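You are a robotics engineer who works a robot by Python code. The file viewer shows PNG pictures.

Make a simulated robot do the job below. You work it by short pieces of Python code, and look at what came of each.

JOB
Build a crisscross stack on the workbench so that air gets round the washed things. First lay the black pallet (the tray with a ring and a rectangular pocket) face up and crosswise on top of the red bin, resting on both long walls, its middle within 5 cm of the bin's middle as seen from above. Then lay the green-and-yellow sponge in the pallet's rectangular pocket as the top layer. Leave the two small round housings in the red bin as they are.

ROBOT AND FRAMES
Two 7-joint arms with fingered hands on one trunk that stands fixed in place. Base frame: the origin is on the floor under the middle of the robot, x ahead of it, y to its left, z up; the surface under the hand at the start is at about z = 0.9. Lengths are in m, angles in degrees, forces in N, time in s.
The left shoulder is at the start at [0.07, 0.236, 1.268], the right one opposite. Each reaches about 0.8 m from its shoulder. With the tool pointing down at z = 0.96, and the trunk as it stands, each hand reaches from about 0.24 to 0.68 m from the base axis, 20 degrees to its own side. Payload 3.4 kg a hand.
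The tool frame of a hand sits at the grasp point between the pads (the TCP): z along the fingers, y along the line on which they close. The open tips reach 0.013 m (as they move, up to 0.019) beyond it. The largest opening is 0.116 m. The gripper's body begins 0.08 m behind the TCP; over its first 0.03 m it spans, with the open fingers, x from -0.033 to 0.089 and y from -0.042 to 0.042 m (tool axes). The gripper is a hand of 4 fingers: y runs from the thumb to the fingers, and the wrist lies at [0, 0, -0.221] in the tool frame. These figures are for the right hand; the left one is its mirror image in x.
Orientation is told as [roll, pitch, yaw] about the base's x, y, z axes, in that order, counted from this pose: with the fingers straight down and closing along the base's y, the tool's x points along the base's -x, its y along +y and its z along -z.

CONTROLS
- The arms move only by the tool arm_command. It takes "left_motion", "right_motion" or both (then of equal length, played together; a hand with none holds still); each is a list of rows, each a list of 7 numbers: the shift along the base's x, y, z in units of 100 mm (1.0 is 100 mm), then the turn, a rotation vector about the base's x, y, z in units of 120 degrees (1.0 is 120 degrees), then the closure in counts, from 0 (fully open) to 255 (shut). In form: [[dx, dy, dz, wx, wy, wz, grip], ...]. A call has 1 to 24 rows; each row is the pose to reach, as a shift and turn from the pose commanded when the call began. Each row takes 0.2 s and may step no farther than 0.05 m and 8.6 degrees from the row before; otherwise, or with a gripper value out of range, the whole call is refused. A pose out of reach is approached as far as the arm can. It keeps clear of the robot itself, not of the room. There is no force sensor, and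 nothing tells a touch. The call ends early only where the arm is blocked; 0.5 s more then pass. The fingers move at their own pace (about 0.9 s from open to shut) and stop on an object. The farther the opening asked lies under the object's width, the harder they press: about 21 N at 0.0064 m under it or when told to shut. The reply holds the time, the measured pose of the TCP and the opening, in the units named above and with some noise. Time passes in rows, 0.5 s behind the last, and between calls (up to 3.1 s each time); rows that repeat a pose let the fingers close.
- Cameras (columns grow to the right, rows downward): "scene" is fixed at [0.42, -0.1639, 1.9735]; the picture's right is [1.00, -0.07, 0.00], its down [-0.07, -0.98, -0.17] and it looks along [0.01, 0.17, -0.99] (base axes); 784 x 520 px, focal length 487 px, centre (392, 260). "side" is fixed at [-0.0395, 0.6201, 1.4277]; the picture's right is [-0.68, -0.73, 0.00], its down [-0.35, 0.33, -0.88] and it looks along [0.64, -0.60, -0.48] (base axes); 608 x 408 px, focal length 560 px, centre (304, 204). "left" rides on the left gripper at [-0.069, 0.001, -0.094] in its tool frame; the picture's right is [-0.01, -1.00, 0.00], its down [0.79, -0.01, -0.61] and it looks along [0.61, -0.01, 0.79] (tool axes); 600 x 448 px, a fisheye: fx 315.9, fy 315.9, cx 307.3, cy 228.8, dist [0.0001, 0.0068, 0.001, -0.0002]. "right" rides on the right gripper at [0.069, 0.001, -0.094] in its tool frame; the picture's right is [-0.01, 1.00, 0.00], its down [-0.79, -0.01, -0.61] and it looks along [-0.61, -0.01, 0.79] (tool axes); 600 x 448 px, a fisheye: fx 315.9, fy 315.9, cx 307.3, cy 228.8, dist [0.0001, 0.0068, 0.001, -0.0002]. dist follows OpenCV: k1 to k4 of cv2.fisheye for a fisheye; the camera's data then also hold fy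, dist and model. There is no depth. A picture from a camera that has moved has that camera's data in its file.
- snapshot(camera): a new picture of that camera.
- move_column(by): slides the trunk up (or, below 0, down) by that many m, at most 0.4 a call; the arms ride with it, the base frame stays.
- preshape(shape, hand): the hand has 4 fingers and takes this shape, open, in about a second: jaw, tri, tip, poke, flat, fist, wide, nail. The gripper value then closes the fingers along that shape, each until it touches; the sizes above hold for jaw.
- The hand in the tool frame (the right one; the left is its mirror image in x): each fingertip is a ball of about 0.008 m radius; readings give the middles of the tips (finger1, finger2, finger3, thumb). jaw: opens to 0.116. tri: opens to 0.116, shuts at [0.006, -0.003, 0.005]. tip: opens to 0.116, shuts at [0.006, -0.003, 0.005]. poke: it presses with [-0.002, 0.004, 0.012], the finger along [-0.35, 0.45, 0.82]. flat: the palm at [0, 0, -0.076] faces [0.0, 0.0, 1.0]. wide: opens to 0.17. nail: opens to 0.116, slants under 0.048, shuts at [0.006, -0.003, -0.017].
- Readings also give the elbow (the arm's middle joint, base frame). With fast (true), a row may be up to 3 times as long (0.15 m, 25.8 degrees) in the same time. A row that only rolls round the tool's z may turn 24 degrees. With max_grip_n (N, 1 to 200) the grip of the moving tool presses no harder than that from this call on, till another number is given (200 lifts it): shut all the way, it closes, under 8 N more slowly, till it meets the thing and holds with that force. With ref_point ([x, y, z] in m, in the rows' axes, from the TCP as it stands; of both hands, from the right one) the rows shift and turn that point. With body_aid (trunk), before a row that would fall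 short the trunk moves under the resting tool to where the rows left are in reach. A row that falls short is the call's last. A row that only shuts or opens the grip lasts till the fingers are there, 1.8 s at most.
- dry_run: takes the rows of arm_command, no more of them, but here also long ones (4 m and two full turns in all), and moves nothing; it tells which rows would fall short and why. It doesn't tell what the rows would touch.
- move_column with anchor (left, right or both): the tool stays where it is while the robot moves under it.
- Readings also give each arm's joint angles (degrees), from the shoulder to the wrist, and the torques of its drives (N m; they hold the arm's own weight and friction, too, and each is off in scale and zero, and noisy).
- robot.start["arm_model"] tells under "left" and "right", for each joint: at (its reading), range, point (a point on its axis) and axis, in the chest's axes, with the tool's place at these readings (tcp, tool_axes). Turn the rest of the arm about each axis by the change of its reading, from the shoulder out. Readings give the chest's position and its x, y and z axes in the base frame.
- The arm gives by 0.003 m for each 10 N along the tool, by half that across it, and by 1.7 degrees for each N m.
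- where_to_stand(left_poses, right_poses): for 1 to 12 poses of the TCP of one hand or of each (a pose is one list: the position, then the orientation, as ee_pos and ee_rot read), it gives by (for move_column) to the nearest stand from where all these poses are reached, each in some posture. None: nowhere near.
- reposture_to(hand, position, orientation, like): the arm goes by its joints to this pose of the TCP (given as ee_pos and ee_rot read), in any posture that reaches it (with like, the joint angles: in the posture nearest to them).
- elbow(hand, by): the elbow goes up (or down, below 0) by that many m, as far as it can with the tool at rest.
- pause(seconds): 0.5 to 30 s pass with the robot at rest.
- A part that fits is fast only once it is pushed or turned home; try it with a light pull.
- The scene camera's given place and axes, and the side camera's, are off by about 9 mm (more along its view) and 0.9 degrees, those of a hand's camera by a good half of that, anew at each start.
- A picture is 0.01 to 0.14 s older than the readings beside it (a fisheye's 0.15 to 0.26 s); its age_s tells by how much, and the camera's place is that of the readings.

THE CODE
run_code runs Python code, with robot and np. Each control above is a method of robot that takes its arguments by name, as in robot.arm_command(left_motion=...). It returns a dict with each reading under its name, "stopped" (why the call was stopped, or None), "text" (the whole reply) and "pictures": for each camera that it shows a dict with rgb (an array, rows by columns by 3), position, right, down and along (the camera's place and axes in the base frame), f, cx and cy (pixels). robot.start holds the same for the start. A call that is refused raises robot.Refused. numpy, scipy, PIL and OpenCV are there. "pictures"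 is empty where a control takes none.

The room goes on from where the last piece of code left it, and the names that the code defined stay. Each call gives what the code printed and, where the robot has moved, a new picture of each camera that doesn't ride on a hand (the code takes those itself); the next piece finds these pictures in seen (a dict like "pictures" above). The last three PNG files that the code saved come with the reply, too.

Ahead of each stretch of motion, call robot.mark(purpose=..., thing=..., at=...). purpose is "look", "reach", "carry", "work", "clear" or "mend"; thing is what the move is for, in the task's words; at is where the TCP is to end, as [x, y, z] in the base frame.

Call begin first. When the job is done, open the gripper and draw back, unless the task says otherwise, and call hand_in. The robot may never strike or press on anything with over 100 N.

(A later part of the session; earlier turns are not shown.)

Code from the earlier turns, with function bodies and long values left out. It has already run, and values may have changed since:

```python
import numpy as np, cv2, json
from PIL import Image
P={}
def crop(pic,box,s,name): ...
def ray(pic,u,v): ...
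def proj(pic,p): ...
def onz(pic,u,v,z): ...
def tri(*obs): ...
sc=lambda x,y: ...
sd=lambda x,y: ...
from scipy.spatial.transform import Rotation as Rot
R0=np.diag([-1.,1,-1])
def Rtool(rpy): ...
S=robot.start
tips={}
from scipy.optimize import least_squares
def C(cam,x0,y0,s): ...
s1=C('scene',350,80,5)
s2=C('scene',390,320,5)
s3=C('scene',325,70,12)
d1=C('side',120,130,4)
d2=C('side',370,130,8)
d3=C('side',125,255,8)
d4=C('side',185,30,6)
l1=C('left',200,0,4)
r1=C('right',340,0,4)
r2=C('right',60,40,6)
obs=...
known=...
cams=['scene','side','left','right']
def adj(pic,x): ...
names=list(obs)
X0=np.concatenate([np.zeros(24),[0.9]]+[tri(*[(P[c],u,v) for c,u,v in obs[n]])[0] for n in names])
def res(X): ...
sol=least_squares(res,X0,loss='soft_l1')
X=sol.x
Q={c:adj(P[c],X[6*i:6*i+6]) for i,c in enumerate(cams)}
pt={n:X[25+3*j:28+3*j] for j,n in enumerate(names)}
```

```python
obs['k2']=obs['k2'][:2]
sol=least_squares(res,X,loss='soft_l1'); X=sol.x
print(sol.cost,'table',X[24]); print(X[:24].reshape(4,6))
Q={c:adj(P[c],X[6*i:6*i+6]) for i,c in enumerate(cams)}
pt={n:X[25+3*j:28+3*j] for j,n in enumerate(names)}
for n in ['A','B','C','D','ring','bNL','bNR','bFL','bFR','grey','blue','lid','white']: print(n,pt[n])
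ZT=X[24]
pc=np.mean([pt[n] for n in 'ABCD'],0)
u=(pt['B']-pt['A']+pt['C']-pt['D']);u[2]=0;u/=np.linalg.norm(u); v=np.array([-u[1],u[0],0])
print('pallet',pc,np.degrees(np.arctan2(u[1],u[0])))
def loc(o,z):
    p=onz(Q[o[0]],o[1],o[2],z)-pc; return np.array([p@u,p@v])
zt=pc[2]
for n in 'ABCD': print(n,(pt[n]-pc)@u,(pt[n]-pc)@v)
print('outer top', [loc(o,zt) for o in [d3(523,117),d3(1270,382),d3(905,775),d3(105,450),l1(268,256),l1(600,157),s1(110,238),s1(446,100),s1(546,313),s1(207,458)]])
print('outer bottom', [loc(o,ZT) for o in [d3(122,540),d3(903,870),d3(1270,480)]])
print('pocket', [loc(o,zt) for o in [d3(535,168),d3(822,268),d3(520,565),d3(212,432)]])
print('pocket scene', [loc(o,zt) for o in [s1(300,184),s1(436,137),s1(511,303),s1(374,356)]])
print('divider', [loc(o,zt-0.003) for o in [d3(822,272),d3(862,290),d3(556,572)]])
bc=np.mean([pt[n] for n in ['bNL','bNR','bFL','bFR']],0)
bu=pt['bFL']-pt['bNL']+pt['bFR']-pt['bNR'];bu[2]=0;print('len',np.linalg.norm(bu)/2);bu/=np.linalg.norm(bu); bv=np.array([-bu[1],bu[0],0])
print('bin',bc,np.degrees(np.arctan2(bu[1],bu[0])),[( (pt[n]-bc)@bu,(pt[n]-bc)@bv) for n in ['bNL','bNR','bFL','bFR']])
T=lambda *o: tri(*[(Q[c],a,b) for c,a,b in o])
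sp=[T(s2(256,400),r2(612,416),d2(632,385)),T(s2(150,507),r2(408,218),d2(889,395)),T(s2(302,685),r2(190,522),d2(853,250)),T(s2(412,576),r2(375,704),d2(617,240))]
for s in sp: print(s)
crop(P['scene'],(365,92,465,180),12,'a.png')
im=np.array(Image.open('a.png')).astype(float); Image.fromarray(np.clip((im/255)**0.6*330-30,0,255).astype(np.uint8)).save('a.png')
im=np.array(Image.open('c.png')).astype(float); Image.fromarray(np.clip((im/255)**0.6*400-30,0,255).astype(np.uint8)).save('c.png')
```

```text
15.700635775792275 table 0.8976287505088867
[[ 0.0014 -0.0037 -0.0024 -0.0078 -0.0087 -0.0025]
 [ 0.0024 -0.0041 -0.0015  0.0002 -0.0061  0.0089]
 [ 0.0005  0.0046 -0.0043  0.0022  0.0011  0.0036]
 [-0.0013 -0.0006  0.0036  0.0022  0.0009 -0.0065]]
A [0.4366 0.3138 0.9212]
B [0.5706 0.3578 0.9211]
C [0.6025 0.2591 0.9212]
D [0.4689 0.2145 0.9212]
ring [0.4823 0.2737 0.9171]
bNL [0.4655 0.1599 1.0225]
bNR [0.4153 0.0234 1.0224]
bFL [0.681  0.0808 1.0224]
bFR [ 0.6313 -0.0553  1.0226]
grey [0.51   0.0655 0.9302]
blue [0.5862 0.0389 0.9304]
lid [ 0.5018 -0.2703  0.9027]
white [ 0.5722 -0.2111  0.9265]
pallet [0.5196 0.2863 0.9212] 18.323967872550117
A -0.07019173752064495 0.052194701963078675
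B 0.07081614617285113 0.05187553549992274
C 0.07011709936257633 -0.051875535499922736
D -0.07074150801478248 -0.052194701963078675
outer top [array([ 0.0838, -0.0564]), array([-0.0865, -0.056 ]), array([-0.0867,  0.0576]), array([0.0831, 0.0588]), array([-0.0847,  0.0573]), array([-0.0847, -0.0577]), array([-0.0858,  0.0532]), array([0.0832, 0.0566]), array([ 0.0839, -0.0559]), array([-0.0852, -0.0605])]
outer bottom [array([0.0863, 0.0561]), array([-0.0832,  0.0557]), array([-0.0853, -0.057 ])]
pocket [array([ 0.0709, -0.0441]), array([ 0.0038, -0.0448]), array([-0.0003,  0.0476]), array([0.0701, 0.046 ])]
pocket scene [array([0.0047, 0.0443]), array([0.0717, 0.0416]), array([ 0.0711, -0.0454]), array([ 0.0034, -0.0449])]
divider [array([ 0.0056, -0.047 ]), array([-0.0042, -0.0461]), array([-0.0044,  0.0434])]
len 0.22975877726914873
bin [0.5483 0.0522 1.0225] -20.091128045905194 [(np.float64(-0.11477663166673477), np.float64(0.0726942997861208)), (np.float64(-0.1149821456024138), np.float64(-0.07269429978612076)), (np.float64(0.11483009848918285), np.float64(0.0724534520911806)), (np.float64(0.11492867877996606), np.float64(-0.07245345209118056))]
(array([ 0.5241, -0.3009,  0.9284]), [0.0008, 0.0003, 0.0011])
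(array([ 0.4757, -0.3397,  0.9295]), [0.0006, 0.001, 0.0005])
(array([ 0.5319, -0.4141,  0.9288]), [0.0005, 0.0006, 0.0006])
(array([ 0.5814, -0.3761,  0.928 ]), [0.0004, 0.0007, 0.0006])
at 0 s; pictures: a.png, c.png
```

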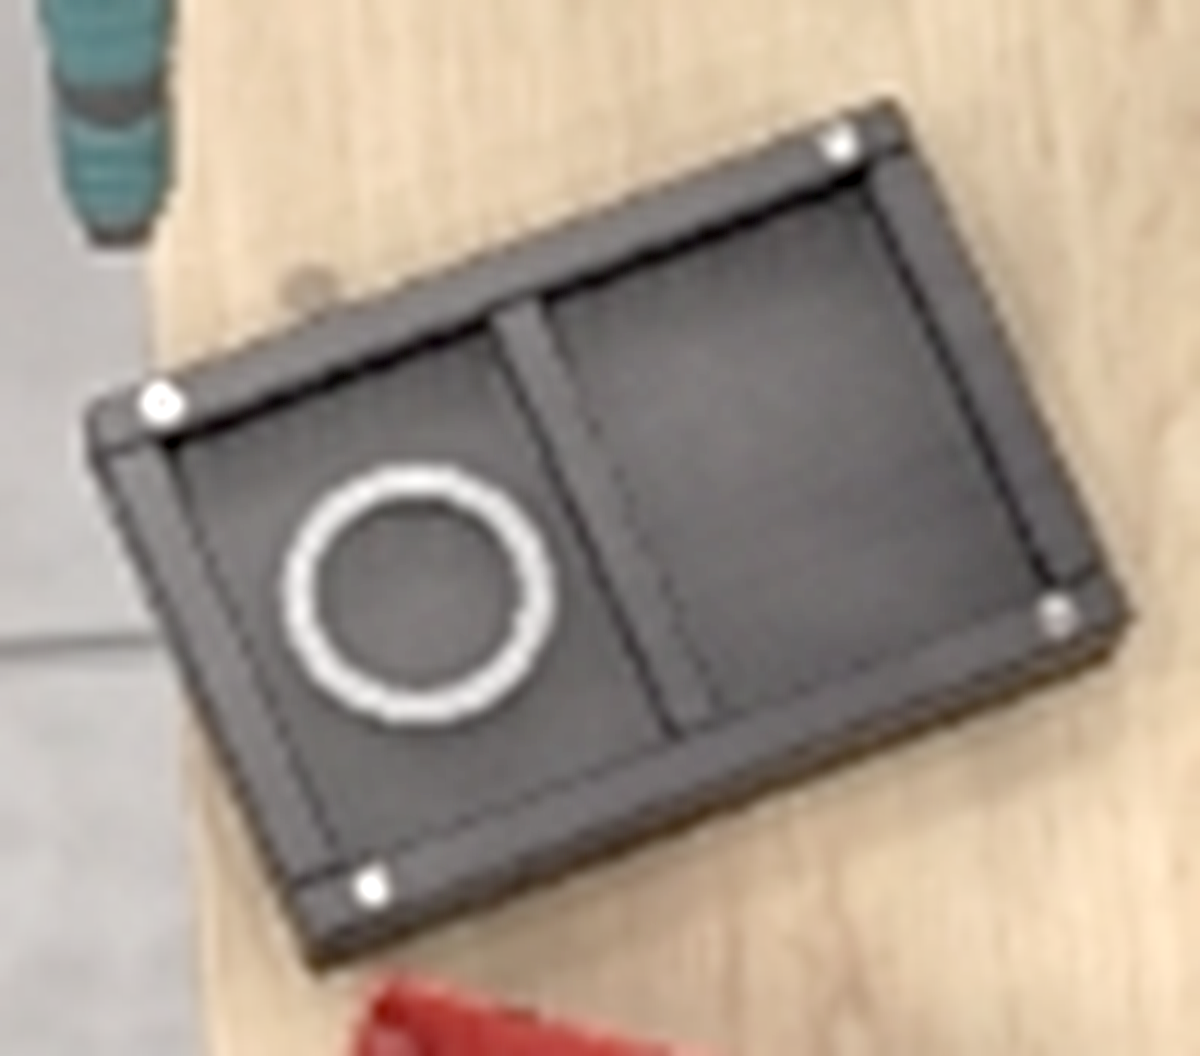

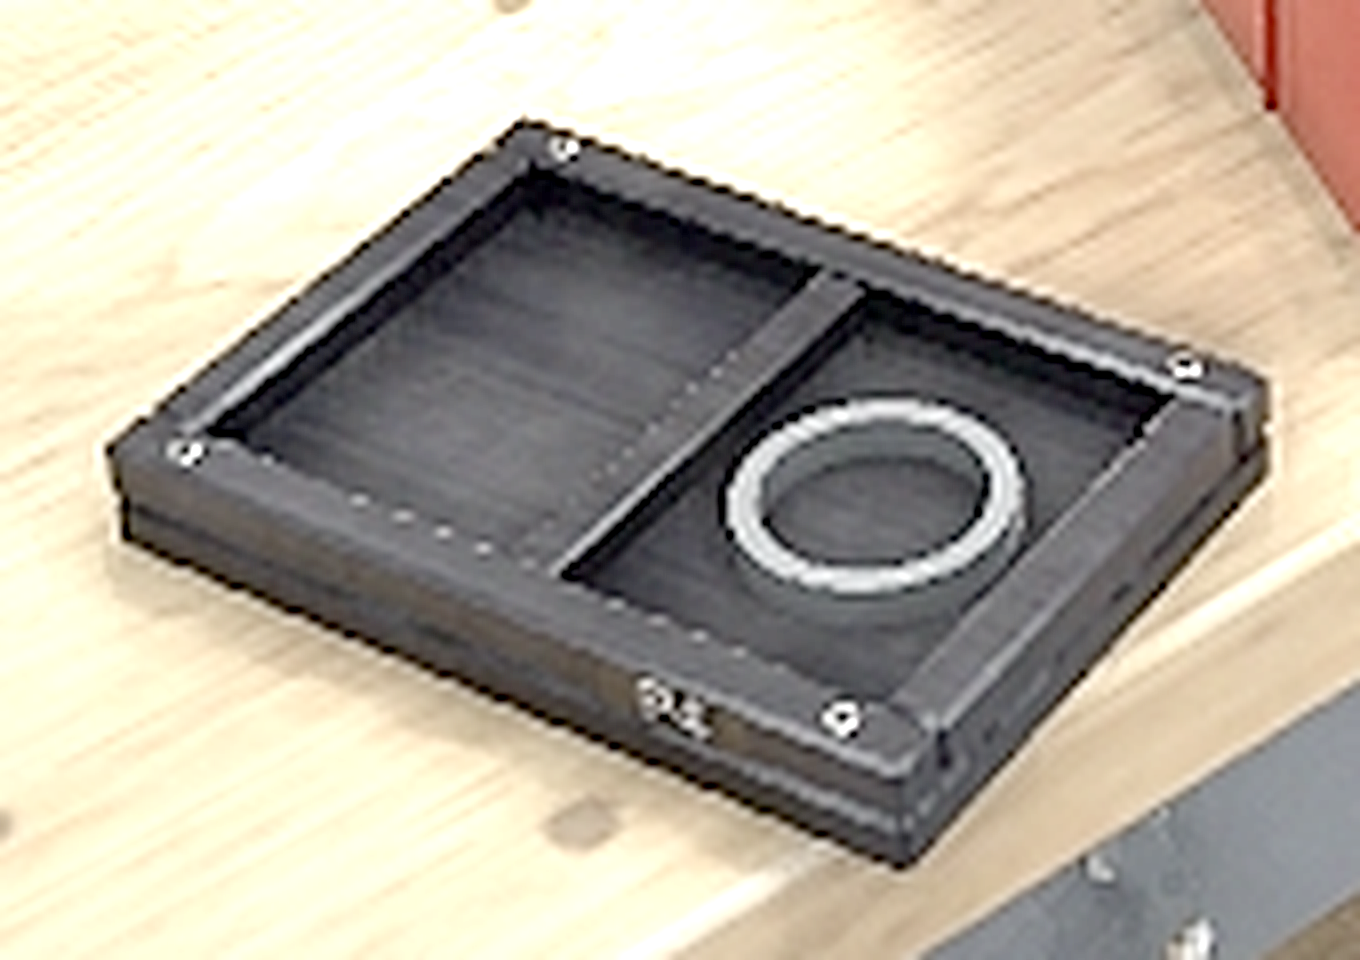

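```python
print(robot.where_to_stand(left_poses=[[0.5196,0.2863,0.916,0,0,18.3],[0.5196,0.2863,1.08,0,0,18.3],[0.548,0.052,1.08,0,0,70],[0.548,0.052,1.04,0,0,70],[0.5,0.25,1.15,0,0,50]],
   right_poses=[[0.528,-0.358,0.925,0,0,-51.3],[0.528,-0.358,1.05,0,0,-51.3],[0.5615,0.088,1.06,0,0,-20],[0.5615,0.088,1.12,0,0,-20]])['text'])
def rowto(p0,y0,p,y,g): return list((np.array(p)-p0)*10)+[0,0,(y-y0)/120,g]
pl=np.array(S['left_ee_pos']); pr=np.array(S['right_ee_pos'])
print(robot.dry_run(left_motion=[rowto(pl,0,[0.5196,0.2863,1.03],18.3,0),rowto(pl,0,[0.5196,0.2863,0.916],18.3,0),rowto(pl,0,[0.5196,0.2863,1.08],18.3,0),rowto(pl,0,[0.548,0.052,1.08],70,0),rowto(pl,0,[0.548,0.052,1.04],70,0)])['text'])
print(robot.dry_run(right_motion=[rowto(pr,0,[0.528,-0.358,1.03],-51.3,0),rowto(pr,0,[0.528,-0.358,0.925],-51.3,0),rowto(pr,0,[0.528,-0.358,1.1],-51.3,0),rowto(pr,0,[0.5615,0.088,1.12],-20,0),rowto(pr,0,[0.5615,0.088,1.06],-20,0)])['text'])
```

```text
by: None
left hand would fall short: row 2, 4, 5 (row 2: joint 1, 2 at its end (1 is at the shoulder); short by 0.011 m and 0.0 degrees; another posture of the arm reaches the last pose; with body_aid the robot looks for a place from which the rows are in reach)
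left fingertips at the last pose, as now bent (base frame): [[0.49, 0.093, 1.036], [0.477, 0.057, 1.035], [0.601, 0.012, 1.035], [0.614, 0.047, 1.036]]
right hand would fall short: row 4, 5 (row 4: joint 2 at its end (1 is at the shoulder); short by 0.021 m and 1.0 degrees; no clear posture reaches the last pose from here; it does with the tool turned by [6.0, -14.0, 0.0] degrees about the base axes; with body_aid the robot looks for a place from which the rows are in reach)
right fingertips at the last pose, as now bent (base frame): [[0.566, 0.156, 1.055], [0.601, 0.143, 1.055], [0.556, 0.019, 1.055], [0.521, 0.032, 1.055]]
at 0 s; pictures: scene, side
```

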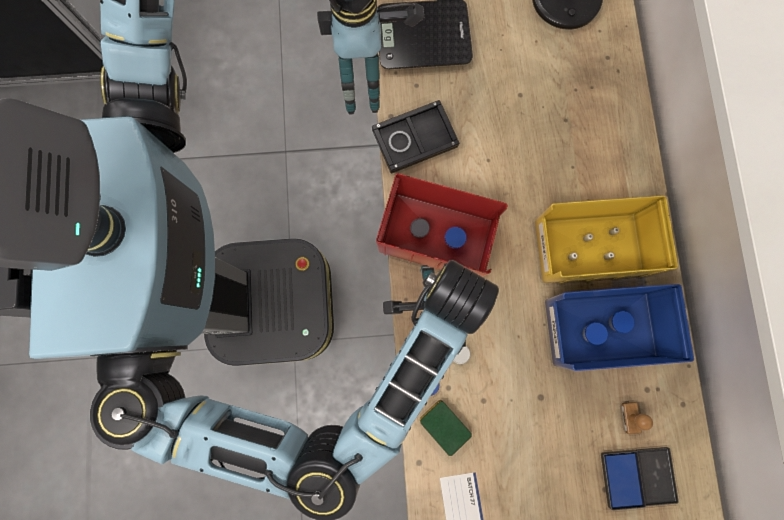

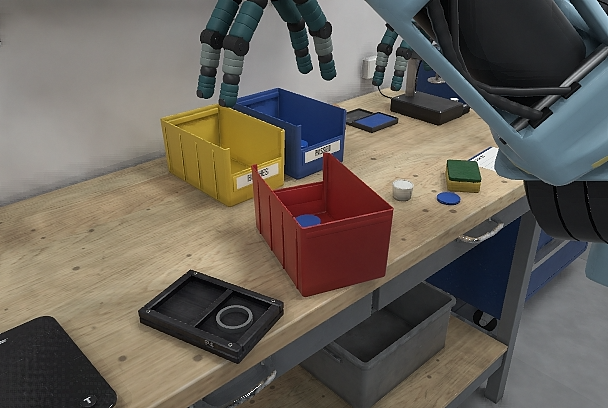

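```python
AM=S['arm_model']
CH=np.array(S['chest position']); CA=np.array(S['chest axes']).T
def fk(h,q,dz=0,full=False):
    m=AM[h]; R=np.eye(3); t=np.zeros(3); pts=[]
    for i in range(7):
        a=np.array(m['axis'][i]);a=a/np.linalg.norm(a);p=np.array(m['point'][i])
        pts.append(R@p+t)
        Ri=Rot.from_rotvec(a*np.radians(q[i]-m['at'][i])).as_matrix()
        t=t+R@(p-Ri@p); R=R@Ri
    p=CH+[0,0,dz]+CA@(R@np.array(m['tcp'])+t); Rt=CA@R@np.array(m['tool_axes']).T
    if full: return p,Rt,[CH+[0,0,dz]+CA@x for x in pts]
    return p,Rt
def ik(h,p,rpy,q0,dz=0,w=1e-4,marg=2):
    rg=np.array(AM[h]['range']); Rd=Rtool(rpy); mid=rg.mean(1); hw=(rg[:,1]-rg[:,0])/2
    def f(q):
        a,R=fk(h,q,dz)
        return np.concatenate([a-p,0.3*Rot.from_matrix(R@Rd.T).as_rotvec(),w*10*((q-mid)/hw)**3])
    s=least_squares(f,np.clip(q0,rg[:,0]+marg+.1,rg[:,1]-marg-.1),bounds=(rg[:,0]+marg,rg[:,1]-marg),x_scale=50,max_nfev=100)
    return s.x,np.linalg.norm(s.fun[:6])
rng=np.random.default_rng(0)
def sols(h,p,rpy,dz=0,n=12):
    rg=np.array(AM[h]['range']); out=[]
    for k in range(n):
        q,e=ik(h,np.array(p),rpy,rng.uniform(rg[:,0],rg[:,1]),dz)
        if not any(np.abs(q-o[0]).max()<10 for o in out): out.append((q,e))
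    out.sort(key=lambda o:o[1])
    return [o for o in out if o[1]<0.002] or out[:1]
for h,p,y in [('left',[0.5196,0.2863,0.916],18.3),('left',[0.5196,0.2863,0.916],-161.7),('left',[0.548,0.052,1.04],70),('left',[0.548,0.052,1.04],-110),('right',[0.5615,0.088,1.05],-20),('right',[0.535,0.016,1.05],-20),('right',[0.528,-0.358,0.925],-51.3)]:
    print(h,p,y)
    for q,e in sols(h,p,[0,0,y]): print('   ',np.round(q),round(e,4),'elbow',fk(h,q,0,True)[2][3])
```

```text
left [0.5196, 0.2863, 0.916] 18.3
    [ 75.  50. -92.  83. -98.  76. -38.] 0.0 elbow [0.2613 0.4274 1.2166]
    [ 37. -18.  30.  83. 147. 107. -99.] 0.0 elbow [0.2478 0.1655 1.0708]
    [  50.   45.  -55.   83. -117.   91.  -42.] 0.0 elbow [0.2423 0.4127 1.1458]
left [0.5196, 0.2863, 0.916] -161.7
    [ 73.  50. -89.  83. -99.  77. 142.] 0.0 elbow [0.2596 0.4275 1.211 ]
    [ 37. -19.  31.  83. 146. 107.  81.] 0.0 elbow [0.2485 0.1629 1.0724]
    [ 60.  48. -70.  83.  71. -85. -40.] 0.0 elbow [0.2497 0.4229 1.175 ]
left [0.548, 0.052, 1.04] 70
    [  99.   13. -106.   67.  -77.   81.   32.] 0.0 elbow [0.3406 0.2716 1.3022]
left [0.548, 0.052, 1.04] -110
    [ 92.  14. -95.  67.  94. -87.  33.] 0.0 elbow [0.342  0.2761 1.2766]
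    [  95.   14.  -99.   67.  -83.   85. -147.] 0.0 elbow [0.3417 0.2751 1.2857]
right [0.5615, 0.088, 1.05] -20
    [ 90. -21. -90.  23.  90. -89. -26.] 0.0093 elbow [ 0.315  -0.1107  1.2697]
right [0.535, 0.016, 1.05] -20
    [ 93.   3. -94.  60.  94. -88. -13.] 0.0 elbow [ 0.3443 -0.2219  1.2798]
    [ 100.    2. -106.   60.  -74.   82.  166.] 0.0 elbow [ 0.3416 -0.2171  1.3063]
right [0.528, -0.358, 0.925] -51.3
    [ 66.  54. -76.  76.  78. -81. -17.] 0.0 elbow [ 0.2395 -0.441   1.2002]
    [ 72.  55. -85.  76. -98.  78. 163.] 0.0 elbow [ 0.2427 -0.4422  1.2132]
    [101. -17. 131.  76.  68.  57.  92.] 0.0 elbow [ 0.3368 -0.178   1.3014]
    [ 53. -19.  56.  76. 129.  98.  98.] 0.0 elbow [ 0.2918 -0.1669  1.1207]
    [  38.   38.  -25.   76.   46. -101.  -28.] 0.0 elbow [ 0.2276 -0.3939  1.108 ]
at 0 s; pictures: none, as the robot has not moved
```

```python
qL=np.array(S['left_joint angles'])
for zz in [1.10]:
  for like in ([75,50,-92,83,-98,76,-38],[50,45,-55,83,-117,91,-42],[100,55,-100,90,-90,90,-38]):
    q,e=ik('left',np.array([0.5196,0.2863,zz]),[0,0,18.3],np.array(like,float),w=1e-6)
    print(zz,np.round(q),e)
    for s in np.linspace(0,1,7):
        p,R,pts=fk('left',qL+(q-qL)*s,0,True); print('    ',p,R[:,2],pts[3])
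```

```text
1.1 [ 87.  52. -77.  88. -92. 101. -36.] 1.4620016054572395e-07
     [0.4057 0.2549 1.2678] [ 0.002  -0.0006 -1.    ] [0.1547 0.4242 1.4507]
     [0.406  0.3714 1.2705] [ 0.1077 -0.0723 -0.9916] [0.0994 0.4697 1.4113]
     [0.3977 0.44   1.2276] [ 0.1463 -0.182  -0.9724] [0.0758 0.4994 1.3494]
     [0.4096 0.4475 1.1639] [ 0.1218 -0.2917 -0.9487] [0.0907 0.5104 1.2862]
     [0.4427 0.4047 1.1124] [ 0.0482 -0.3336 -0.9415] [0.1382 0.502  1.2433]
     [0.4824 0.3403 1.0906] [-0.0202 -0.2434 -0.9697] [0.2017 0.4759 1.2351]
     [0.5196 0.2863 1.1   ] [-0. -0. -1.] [0.26   0.4355 1.2646]
1.1 [  71.   47.  -53.   88. -105.  111.  -38.] 1.0167529644337236e-08
     [0.4057 0.2549 1.2678] [ 0.002  -0.0006 -1.    ] [0.1547 0.4242 1.4507]
     [0.4071 0.3704 1.2716] [ 0.1037 -0.0466 -0.9935] [0.1053 0.4709 1.408 ]
     [0.398  0.4438 1.2316] [ 0.133  -0.1253 -0.9832] [0.0838 0.5006 1.3446]
     [0.4059 0.4609 1.1689] [ 0.1053 -0.2126 -0.9715] [0.0968 0.5103 1.278 ]
     [0.4365 0.4271 1.1146] [ 0.0394 -0.2531 -0.9667] [0.1409 0.4992 1.2268]
     [0.4787 0.3613 1.0898] [-0.0199 -0.1898 -0.9816] [0.2036 0.4686 1.2047]
     [0.5196 0.2863 1.1   ] [-0. -0. -1.] [0.2671 0.4216 1.2172]
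1.1 [101.  53. -96.  88. -83.  93. -37.] 7.723241076706061e-09
     [0.4057 0.2549 1.2678] [ 0.002  -0.0006 -1.    ] [0.1547 0.4242 1.4507]
     [0.4049 0.3736 1.2689] [ 0.1144 -0.0998 -0.9884] [0.0941 0.4702 1.4114]
     [0.398  0.4372 1.2215] [ 0.1621 -0.2414 -0.9568] [0.0698 0.5001 1.3475]
     [0.4148 0.4327 1.1559] [ 0.1363 -0.3723 -0.9181] [0.0889 0.5106 1.285 ]
     [0.4501 0.3789 1.1076] [ 0.0499 -0.4123 -0.9097] [0.1417 0.5016 1.2495]
     [0.4861 0.3163 1.0889] [-0.0266 -0.2927 -0.9558] [0.2057 0.4756 1.2555]
     [0.5196 0.2863 1.1   ] [ 0. -0. -1.] [0.2554 0.437  1.3017]
at 0 s; pictures: none, as the robot has not moved
```

```python
robot.mark(purpose='reach',thing='black pallet',at=[0.5196,0.2863,0.916])
r=robot.preshape(shape='wide',hand='left'); print(r['left_opening'],r['left_fingertips'])
q,e=ik('left',np.array([0.5196,0.2863,1.06]),[0,0,18.3],np.array([85,52,-85,88,-92,95,-37.]),w=1e-6)
r=robot.reposture_to(hand='left',position=[0.5196,0.2863,1.06],orientation=[0,0,18.3],like=[float(x) for x in q])
print(r['text'])
cmd={'left':[np.array([0.5196,0.2863,1.06]),18.3],'right':[np.array(S['right_ee_pos']),0.0]}
L1=robot.snapshot(camera='left')['pictures']['left']
crop(L1,(0,0,600,448),2,'a.png')
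```

```text
0.17 [[-0.019, 0.0934, -0.0131], [0.0185, 0.0935, -0.0129], [0.0186, -0.0938, -0.0131], [-0.0193, -0.0941, -0.0128]]
clock: 4.6
left_ee_pos: [0.5204, 0.2864, 1.0598]
left_ee_rot: [0.0, 0.4, 18.5]
left_opening: 0.17
left_shape: wide
left_fingertips: [[-0.0191, 0.0948, -0.0142], [0.0188, 0.0958, -0.0137], [0.0187, -0.095, -0.0141], [-0.0194, -0.0944, -0.0139]]
left_joint angles: [87.3, 53.7, -83.5, 89.8, -91.6, 94.4, -35.7]
left_joint torques: [11.73, -0.12, 6.87, 0.79, -0.09, -0.02, 0.0]
left_elbow: [0.2553, 0.44, 1.2579]
right_ee_pos: [0.5086, -0.1267, 1.1811]
right_ee_rot: [-0.1, 0.2, 0.0]
right_opening: 0.1158
right_shape: jaw
right_fingertips: [[0.0193, 0.066, 0.0053], [-0.0196, 0.0662, 0.0055], [-0.0199, -0.066, 0.0051], [0.0194, -0.0663, 0.0047]]
right_joint angles: [89.1, 26.9, -63.8, 83.4, -94.2, 115.5, 145.3]
right_joint torques: [14.51, 0.07, 5.91, 1.17, -0.03, 0.2, -0.02]
right_elbow: [0.3272, -0.3357, 1.2757]
trunk travel left (down, up): [-0.775, 0.165]
chest position: [0.0039, 0.0001, 1.2669]
chest axes: [[1.0, 0.0, -0.0032], [0.0, 1.0, -0.0006], [0.0032, 0.0006, 1.0]]
at 5 s; pictures: scene, side, a.png
```

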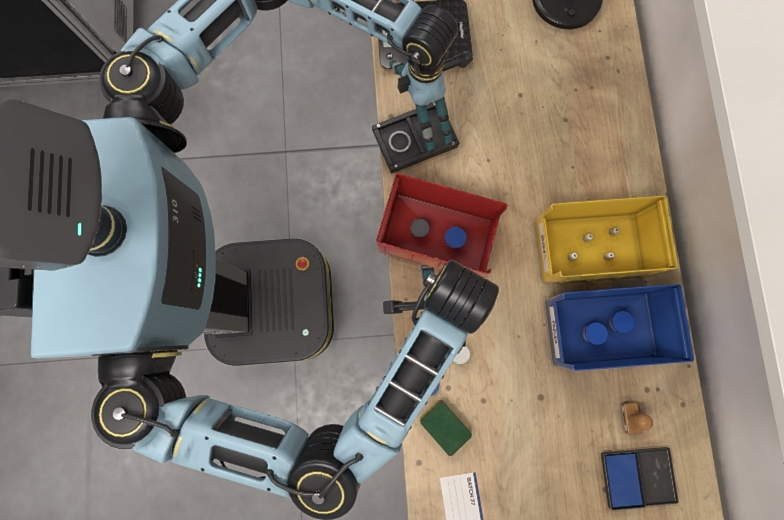

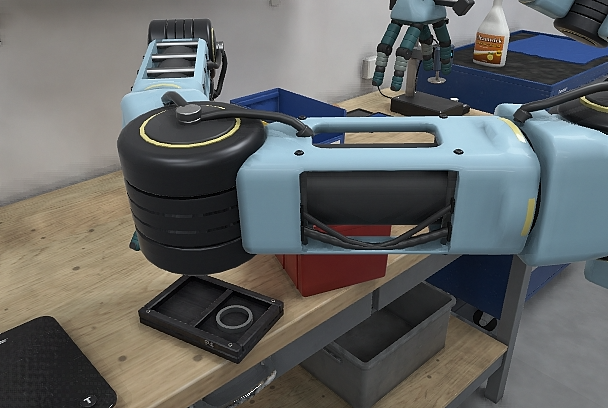

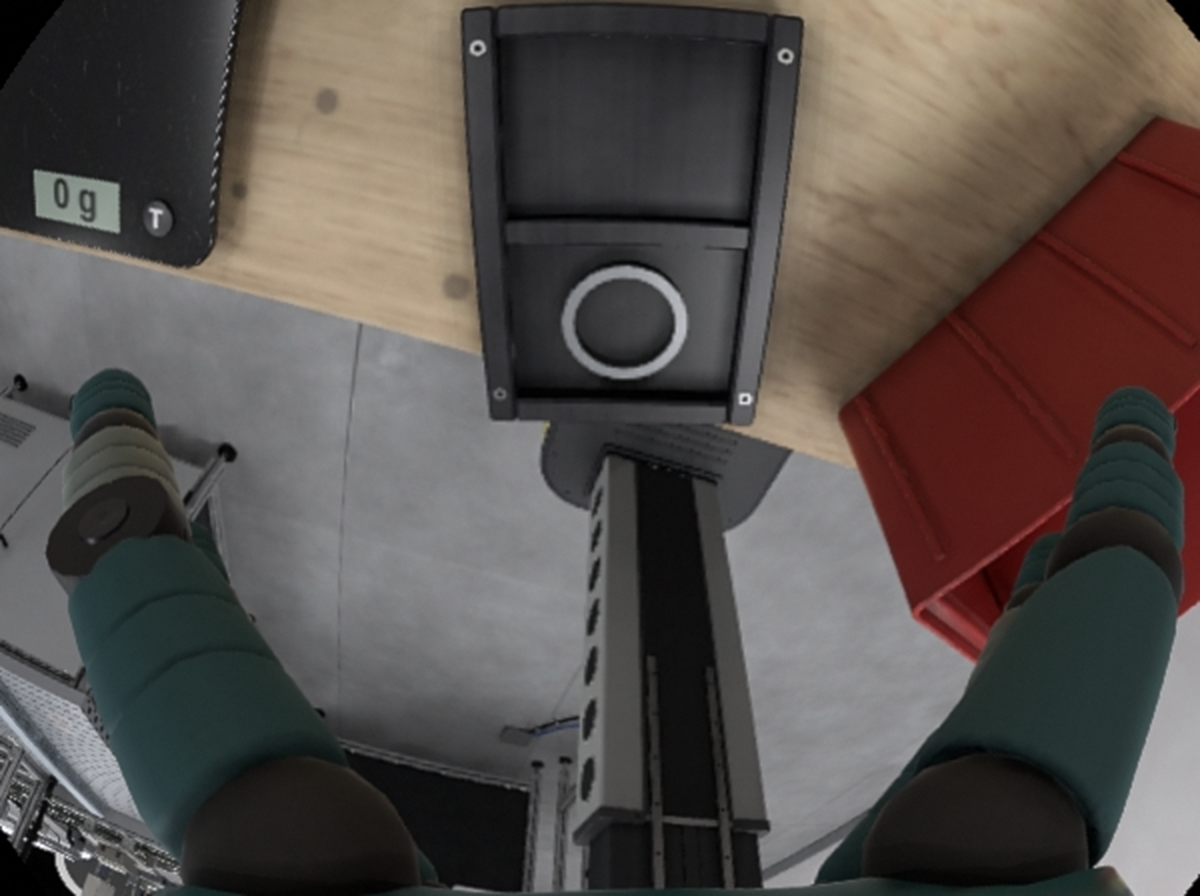

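```python
P['L1']=L1
l2=C('L1',0,0,2)
def blob(pic,u,v,rad=5,dark=False):
    g=pic['rgb'].astype(float).mean(2)
    for _ in range(3):
        y,x=np.mgrid[int(v)-rad:int(v)+rad+1,int(u)-rad:int(u)+rad+1]
        w=g[y,x]; w=(np.median(w)-w) if dark else (w-np.median(w)); w=np.clip(w-0.2*w.max(),0,None)
        u,v=(w*(x+.5)).sum()/w.sum(),(w*(y+.5)).sum()/w.sum()
    return u,v
for n,a in [('A',(500,393)),('B',(478,47)),('C',(785,56)),('D',(745,399)),('ring',(625,322)),('k1',(457,286)),('k3',(327,100)),('bNL',(918,612))]:
    obs[n].append(l2(*a))
mount={'scene':0,'side':1,'left':2,'right':3,'L1':2}
def adj2(pic,x,e=None):
    B=np.array([pic['right'],pic['down'],pic['along']]).T
    y=np.concatenate([B@x[:3],B@x[3:]])
    if e is not None: y=y+e
    return adj(pic,y)
def bundle():
    global Q,pt,ZT,MX
    names=list(obs); hp=[c for c in mount if mount[c]>=2]; n0=25+6*len(hp)
    X0=np.concatenate([np.zeros(24),[0.9],np.zeros(6*len(hp))]+[tri(*[(P[c],u,v) for c,u,v in obs[n]])[0] for n in names])
    def cams_(X): return {c:adj2(P[c],X[6*m:6*m+6],X[25+6*hp.index(c):31+6*hp.index(c)] if c in hp else None) for c,m in mount.items()}
    def res(X):
        Q=cams_(X); r=[]
        for i in range(4):
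            k=1 if i<2 else 0.55
            r+=list(X[6*i:6*i+3]/(0.006*k))+list(X[6*i+3:6*i+6]/(np.radians(0.55)*k))
        for i in range(len(hp)): r+=list(X[25+6*i:28+6*i]/0.0005)+list(X[28+6*i:31+6*i]/np.radians(0.12))
        G={n:X[n0+3*j:n0+3+3*j] for j,n in enumerate(names)}
        for n,p in G.items():
            for c,u,v in obs[n]: r+=list((proj(Q[c],p)-[u,v])/0.5)
            if n[0]=='k': r.append((p[2]-X[24])/0.0003)
        for n in 'BCD': r.append((G[n][2]-G['A'][2])/0.0003)
        for n in ['bNR','bFL','bFR']: r.append((G[n][2]-G['bNL'][2])/0.001)
        for k,o in known.items():
            for c,u,v in o: r+=list((proj(Q[c],tips[k])-[u,v])/1.5)
        return np.array(r)
    s=least_squares(res,X0,loss='soft_l1',x_scale=0.01); X=s.x
    Q=cams_(X); pt={n:X[n0+3*j:n0+3+3*j] for j,n in enumerate(names)}; ZT=X[24]; MX=X[:24].reshape(4,6)
    print('cost',s.cost,'table',ZT); print(MX)
    for n in names: print(n,pt[n],round(max(np.abs(proj(Q[c],pt[n])-[u,v]).max() for c,u,v in obs[n]),1))
bundle()
pc=np.mean([pt[n] for n in 'ABCD'],0)
u=(pt['B']-pt['A']+pt['C']-pt['D']);u[2]=0;u/=np.linalg.norm(u); v=np.array([-u[1],u[0],0])
print('pallet',pc,np.degrees(np.arctan2(u[1],u[0])))
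def projN(pic,W):
    q=W-np.array(pic['position']); x,y,z=q@pic['right'],q@pic['down'],q@pic['along']
    if pic.get('model')=='fisheye':
        r=np.hypot(x,y); t=np.arctan2(r,z); k=pic['dist']; td=t*(1+k[0]*t**2+k[1]*t**4+k[2]*t**6+k[3]*t**8)
        return pic['cx']+pic['f']*td*x/r,pic['cy']+pic['fy']*td*y/r
    return pic['cx']+pic['f']*x/z,pic['cy']+pic['f']*y/z
def ortho(pic,c,a,b,ha,hb,name=None,res=0.0002,gain=1,grid=True):
    # picture right = a, picture up = b
    A,B=np.meshgrid(np.arange(-ha,ha,res)+res/2,-(np.arange(-hb,hb,res)+res/2))
    W=c+A[...,None]*a+B[...,None]*b
    U,V=projN(pic,W)
    im=cv2.remap(pic['rgb'],(U-.5).astype(np.float32),(V-.5).astype(np.float32),cv2.INTER_CUBIC)
    im=np.clip(((im/255.)**(1/gain))*255,0,255).astype(np.uint8)
    if name:
        o=im.copy()
        if grid:
            for k in range(-30,31):
                x=int(round((ha+k*0.01)/res)); y=int(round((hb-k*0.01)/res))
                cv2.line(o,(x,0),(x,12 if k else 40),(0,255,255),1); cv2.line(o,(0,y),(12 if k else 40,y),(0,255,255),1)
        Image.fromarray(o).save(name)
    return im
im=ortho(Q['L1'],pc,u,v,0.1,0.07,'a.png',gain=1.8)
g=im.astype(float).mean(2)
import matplotlib; matplotlib.use('Agg'); import matplotlib.pyplot as plt
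fig,ax=plt.subplots(2,1,figsize=(12,8))
ax[0].plot(70-np.arange(700)*0.2-.1,g[:,600:780].mean(1)); ax[0].set_xticks(range(-70,71,5)); ax[0].grid()
ax[1].plot(np.arange(1000)*0.2-100+.1,g[170:220].mean(0)); ax[1].set_xticks(range(-100,101,10)); ax[1].grid()
plt.savefig('b.png')
```

```text
cost 18.52520241727369 table 0.8992881070767584
[[ 0.0014  0.0028  0.0041 -0.0077  0.0097  0.0019]
 [ 0.0001 -0.0011  0.0081  0.0052 -0.0082  0.0002]
 [-0.003  -0.0032  0.0033 -0.0003 -0.0018 -0.0059]
 [ 0.0001  0.0013 -0.004   0.001  -0.0024  0.0066]]
A [0.4369 0.313  0.923 ] 0.2
B [0.57   0.3565 0.923 ] 0.4
C [0.602  0.2579 0.923 ] 0.3
D [0.4689 0.214  0.923 ] 0.1
ring [0.4827 0.2731 0.9181] 0.3
k1 [0.4682 0.3444 0.8992] 0.3
k2 [0.6843 0.2205 0.8993] 0.2
k3 [0.5348 0.4171 0.8993] 0.5
k4 [ 0.5436 -0.2806  0.8993] 0.2
k5 [ 0.6158 -0.3127  0.8993] 0.1
k6 [ 0.4685 -0.4266  0.8993] 0.3
k7 [ 0.5059 -0.2004  0.8993] 0.2
k8 [ 0.4683 -0.2368  0.8993] 0.2
white [ 0.5715 -0.2102  0.9282] 1.0
lid [ 0.5012 -0.2691  0.9044] 0.0
grey [0.5098 0.0657 0.9313] 0.4
blue [0.5856 0.0388 0.9321] 0.1
bNL [0.4654 0.1595 1.0239] 0.6
bNR [0.4155 0.0238 1.0235] 0.7
bFL [0.68   0.0805 1.0237] 0.3
bFR [ 0.6305 -0.0551  1.0239] 0.6
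pallet [0.5194 0.2854 0.923 ] 18.175603914391314
Traceback (most recent call last):
  File "code11", line 70, in <module>
    import matplotlib; matplotlib.use('Agg'); import matplotlib.pyplot as plt
    ^^^^^^^^^^^^^^^^^
ModuleNotFoundError: No module named 'matplotlib'
at 5 s; pictures: a.png
```

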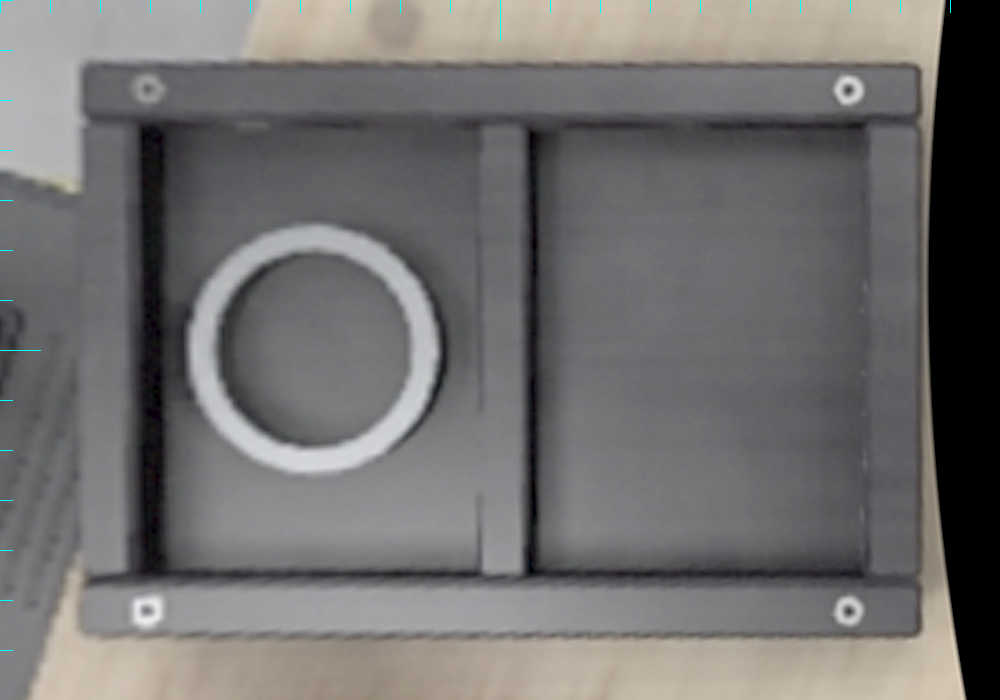

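```python
def rows(h,wps):
    p0,y0=cmd[h]
    return [[float(x) for x in (np.array(p)-p0)*10]+[0.,0.,float((y-y0)/120),float(g)] for p,y,g in wps]
def play(left=None,right=None,**kw):
    a={}
    if left: a['left_motion']=rows('left',left)
    if right: a['right_motion']=rows('right',right)
    r=robot.arm_command(**a,**kw)
    if left: cmd['left']=[np.array(left[-1][0],float),left[-1][1]]
    if right: cmd['right']=[np.array(right[-1][0],float),right[-1][1]]
    if r['stopped']: print('STOPPED',r['stopped'])
    return r
def ease(n): 
    s=np.arange(1,n+1)/n; return 0.5-0.5*np.cos(np.pi*s)
def seg(p0,y0,g0,p1,y1,g1,n):
    return [(np.array(p0)+(np.array(p1)-np.array(p0))*s,y0+(y1-y0)*s,g0+(g1-g0)*s) for s in ease(n)]
def show(r,h):
    print(r['clock'],*[f"{k}={r[h+'_'+k]}" for k in ['ee_pos','ee_rot','opening','fingertips','joint angles','joint torques']],sep='\n  ')
G=np.array([0.5191,0.2853,0.9165])
w=seg(cmd['left'][0],18.3,0,G,18.1,40,7)
r=play(left=w); show(r,'left')
L2=robot.snapshot(camera='left')['pictures']['left']
crop(L2,(0,0,600,448),2,'a.png')
```

```text
6.7
  ee_pos=[0.5235, 0.2815, 0.9231]
  ee_rot=[-2.1, -0.1, 18.2]
  opening=0.1312
  fingertips=[[-0.0185, 0.0636, 0.003], [0.0194, 0.0635, 0.004], [0.0192, -0.0785, -0.0033], [-0.0187, -0.0775, -0.0034]]
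  joint angles=[73.1, 51.6, -87.7, 84.7, -98.3, 76.4, -38.1]
  joint torques=[3.09, 3.31, -1.07, -0.2, -1.05, 1.97, -0.21]
at 7 s; pictures: scene, side, a.png
```

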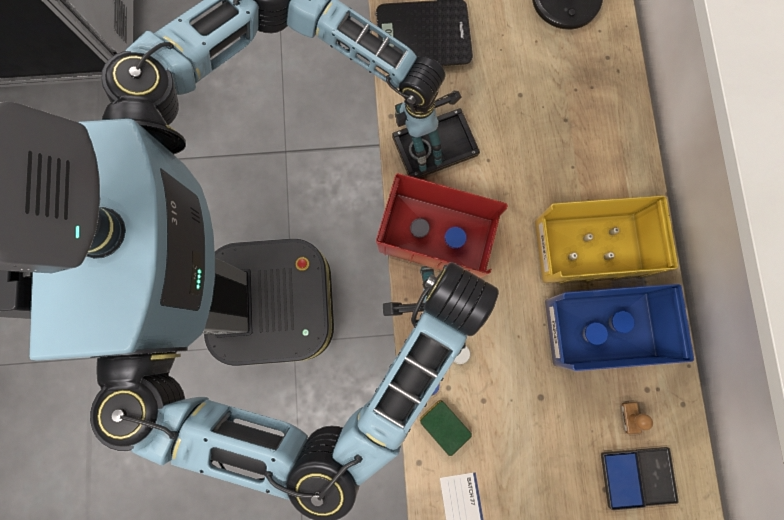

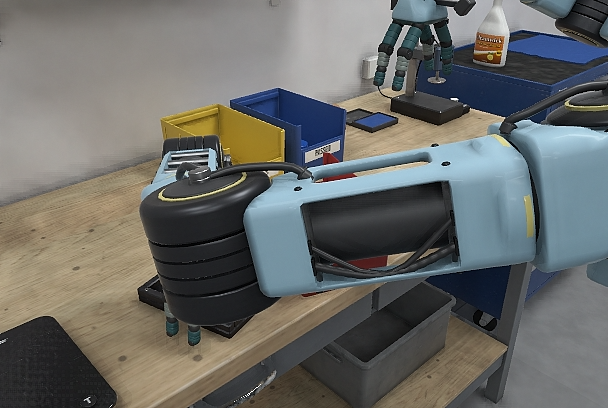

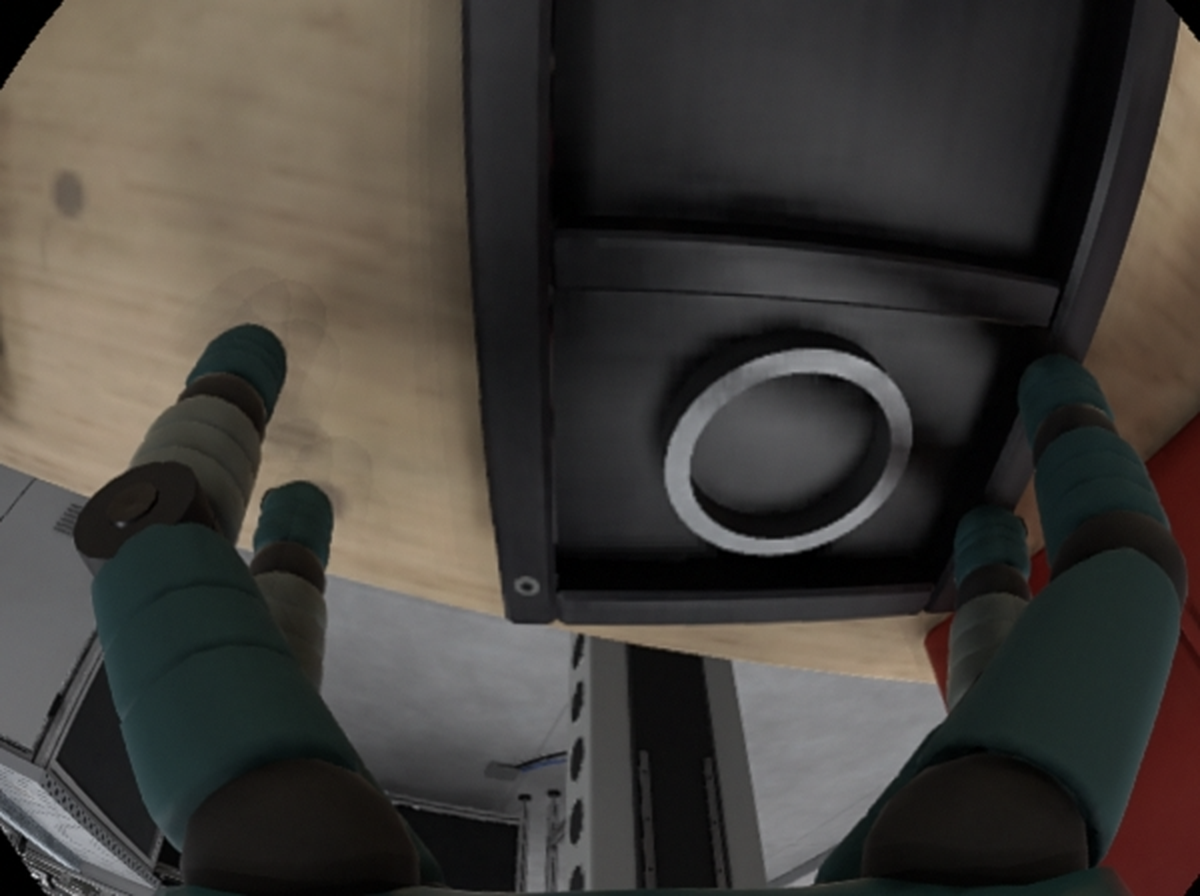

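```python
def fix(pic,cam): return adj2(pic,MX[{'scene':0,'side':1,'left':2,'right':3}[cam]])
L2q=fix(L2,'left'); SC=fix(seen['scene'],'scene')
print('A',onz(L2q,526/2,586/2,0.923),'ring',onz(L2q,789/2,452/2,0.918))
ortho(SC,np.array([0.55,0.2,0.923]),np.array([1.,0,0]),np.array([0,1.,0]),0.17,0.17,'a.png',res=0.0004,gain=1.5)
ortho(L2q,np.array([0.565,0.264,0.923]),u,v,0.1,0.08,'b.png',gain=1.8)
d=cv2.absdiff(seen['scene']['rgb'],P['scene']['rgb']); Image.fromarray(np.clip(d.astype(int)*3,0,255).astype(np.uint8)).save('c.png')
```

```text
A [0.4832 0.2931 0.923 ] ring [0.5299 0.2528 0.918 ]
at 7 s; pictures: a.png, b.png, c.png
```

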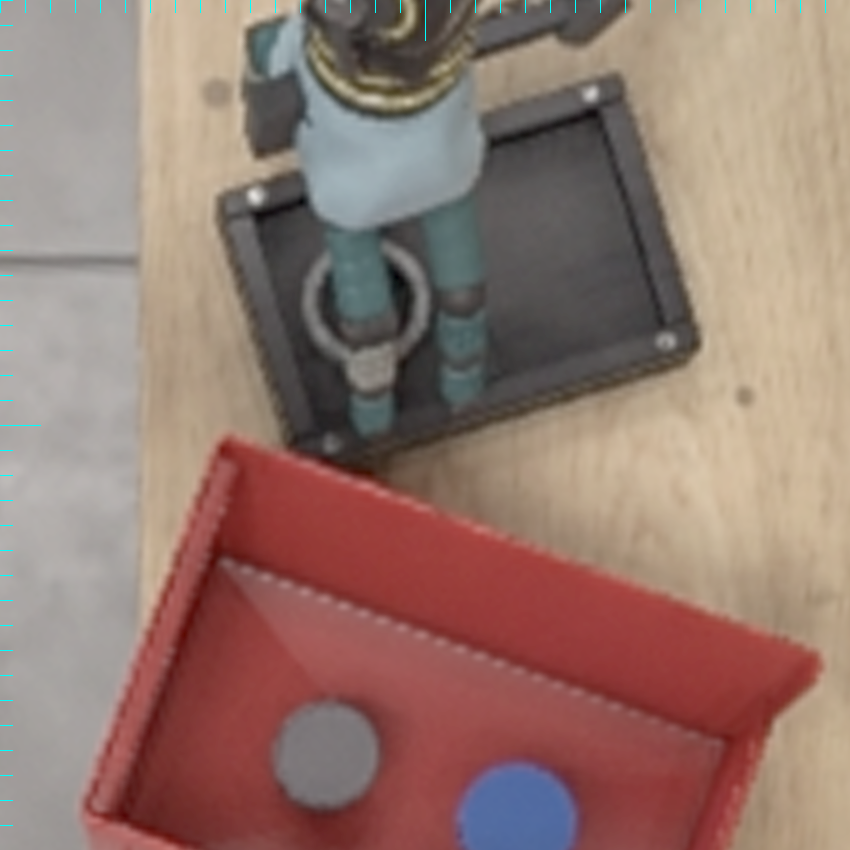

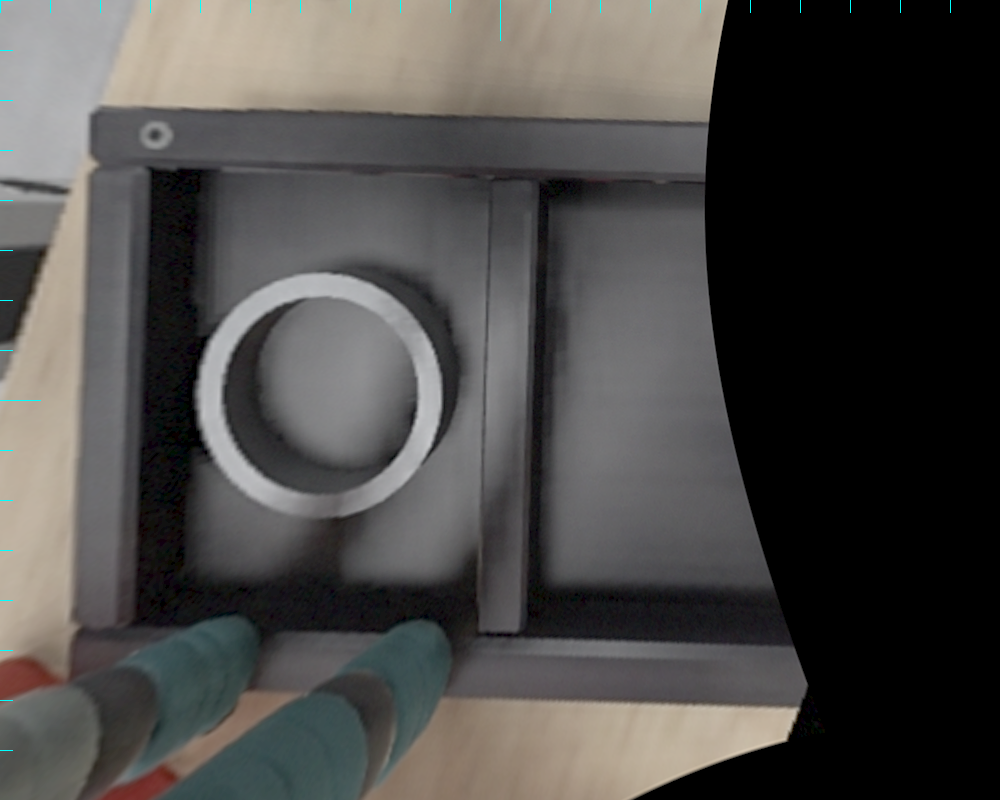

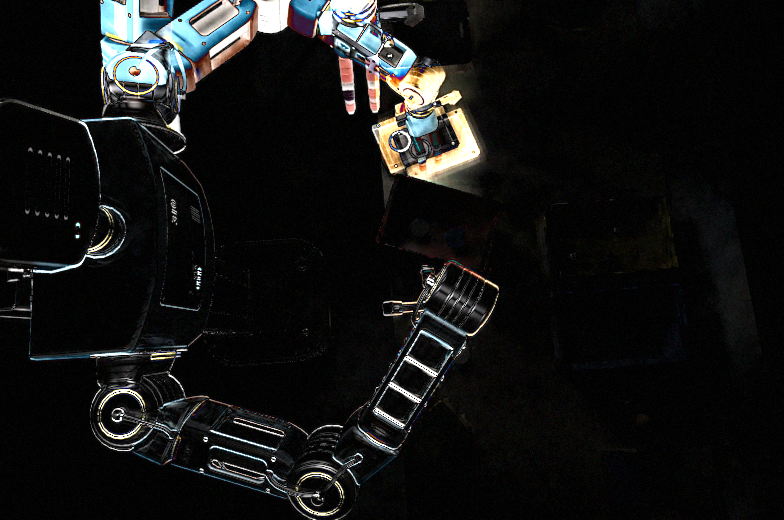

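```python
G=np.array([0.5653,0.2636,0.9165])
robot.mark(purpose='mend',thing='black pallet',at=[float(x) for x in G])
p0=cmd['left'][0].copy(); d=G-p0
w=[(p0+[0,0,0.015],18.1,38),(p0+[0,0,0.035],18.1,32),(p0+0.25*d+[0,0,0.048],17.8,30),(p0+0.65*d+[0,0,0.05],17.3,30),(p0+0.92*d+[0,0,0.046],16.9,30),(G+[0,0,0.04],16.8,30)]
r=play(left=w); show(r,'left')
L3=robot.snapshot(camera='left')['pictures']['left']
crop(L3,(0,0,600,448),2,'a.png')
u=np.array([np.cos(np.radians(16.8)),np.sin(np.radians(16.8)),0]); v=np.array([-u[1],u[0],0])
ortho(fix(L3,'left'),np.array([G[0],G[1],0.923]),u,v,0.1,0.08,'b.png',gain=1.8);
```

```text
8.4
  ee_pos=[0.5647, 0.264, 0.9569]
  ee_rot=[-0.1, 0.1, 17.0]
  opening=0.1508
  fingertips=[[-0.0188, 0.0828, -0.0066], [0.0195, 0.0829, -0.0054], [0.0188, -0.0834, -0.0059], [-0.0189, -0.0841, -0.0064]]
  joint angles=[77.6, 41.1, -86.6, 72.0, -97.4, 82.4, -42.0]
  joint torques=[13.11, 1.47, 6.08, 1.28, -0.15, -0.11, 0.0]
at 8 s; pictures: scene, side, a.png, b.png
```

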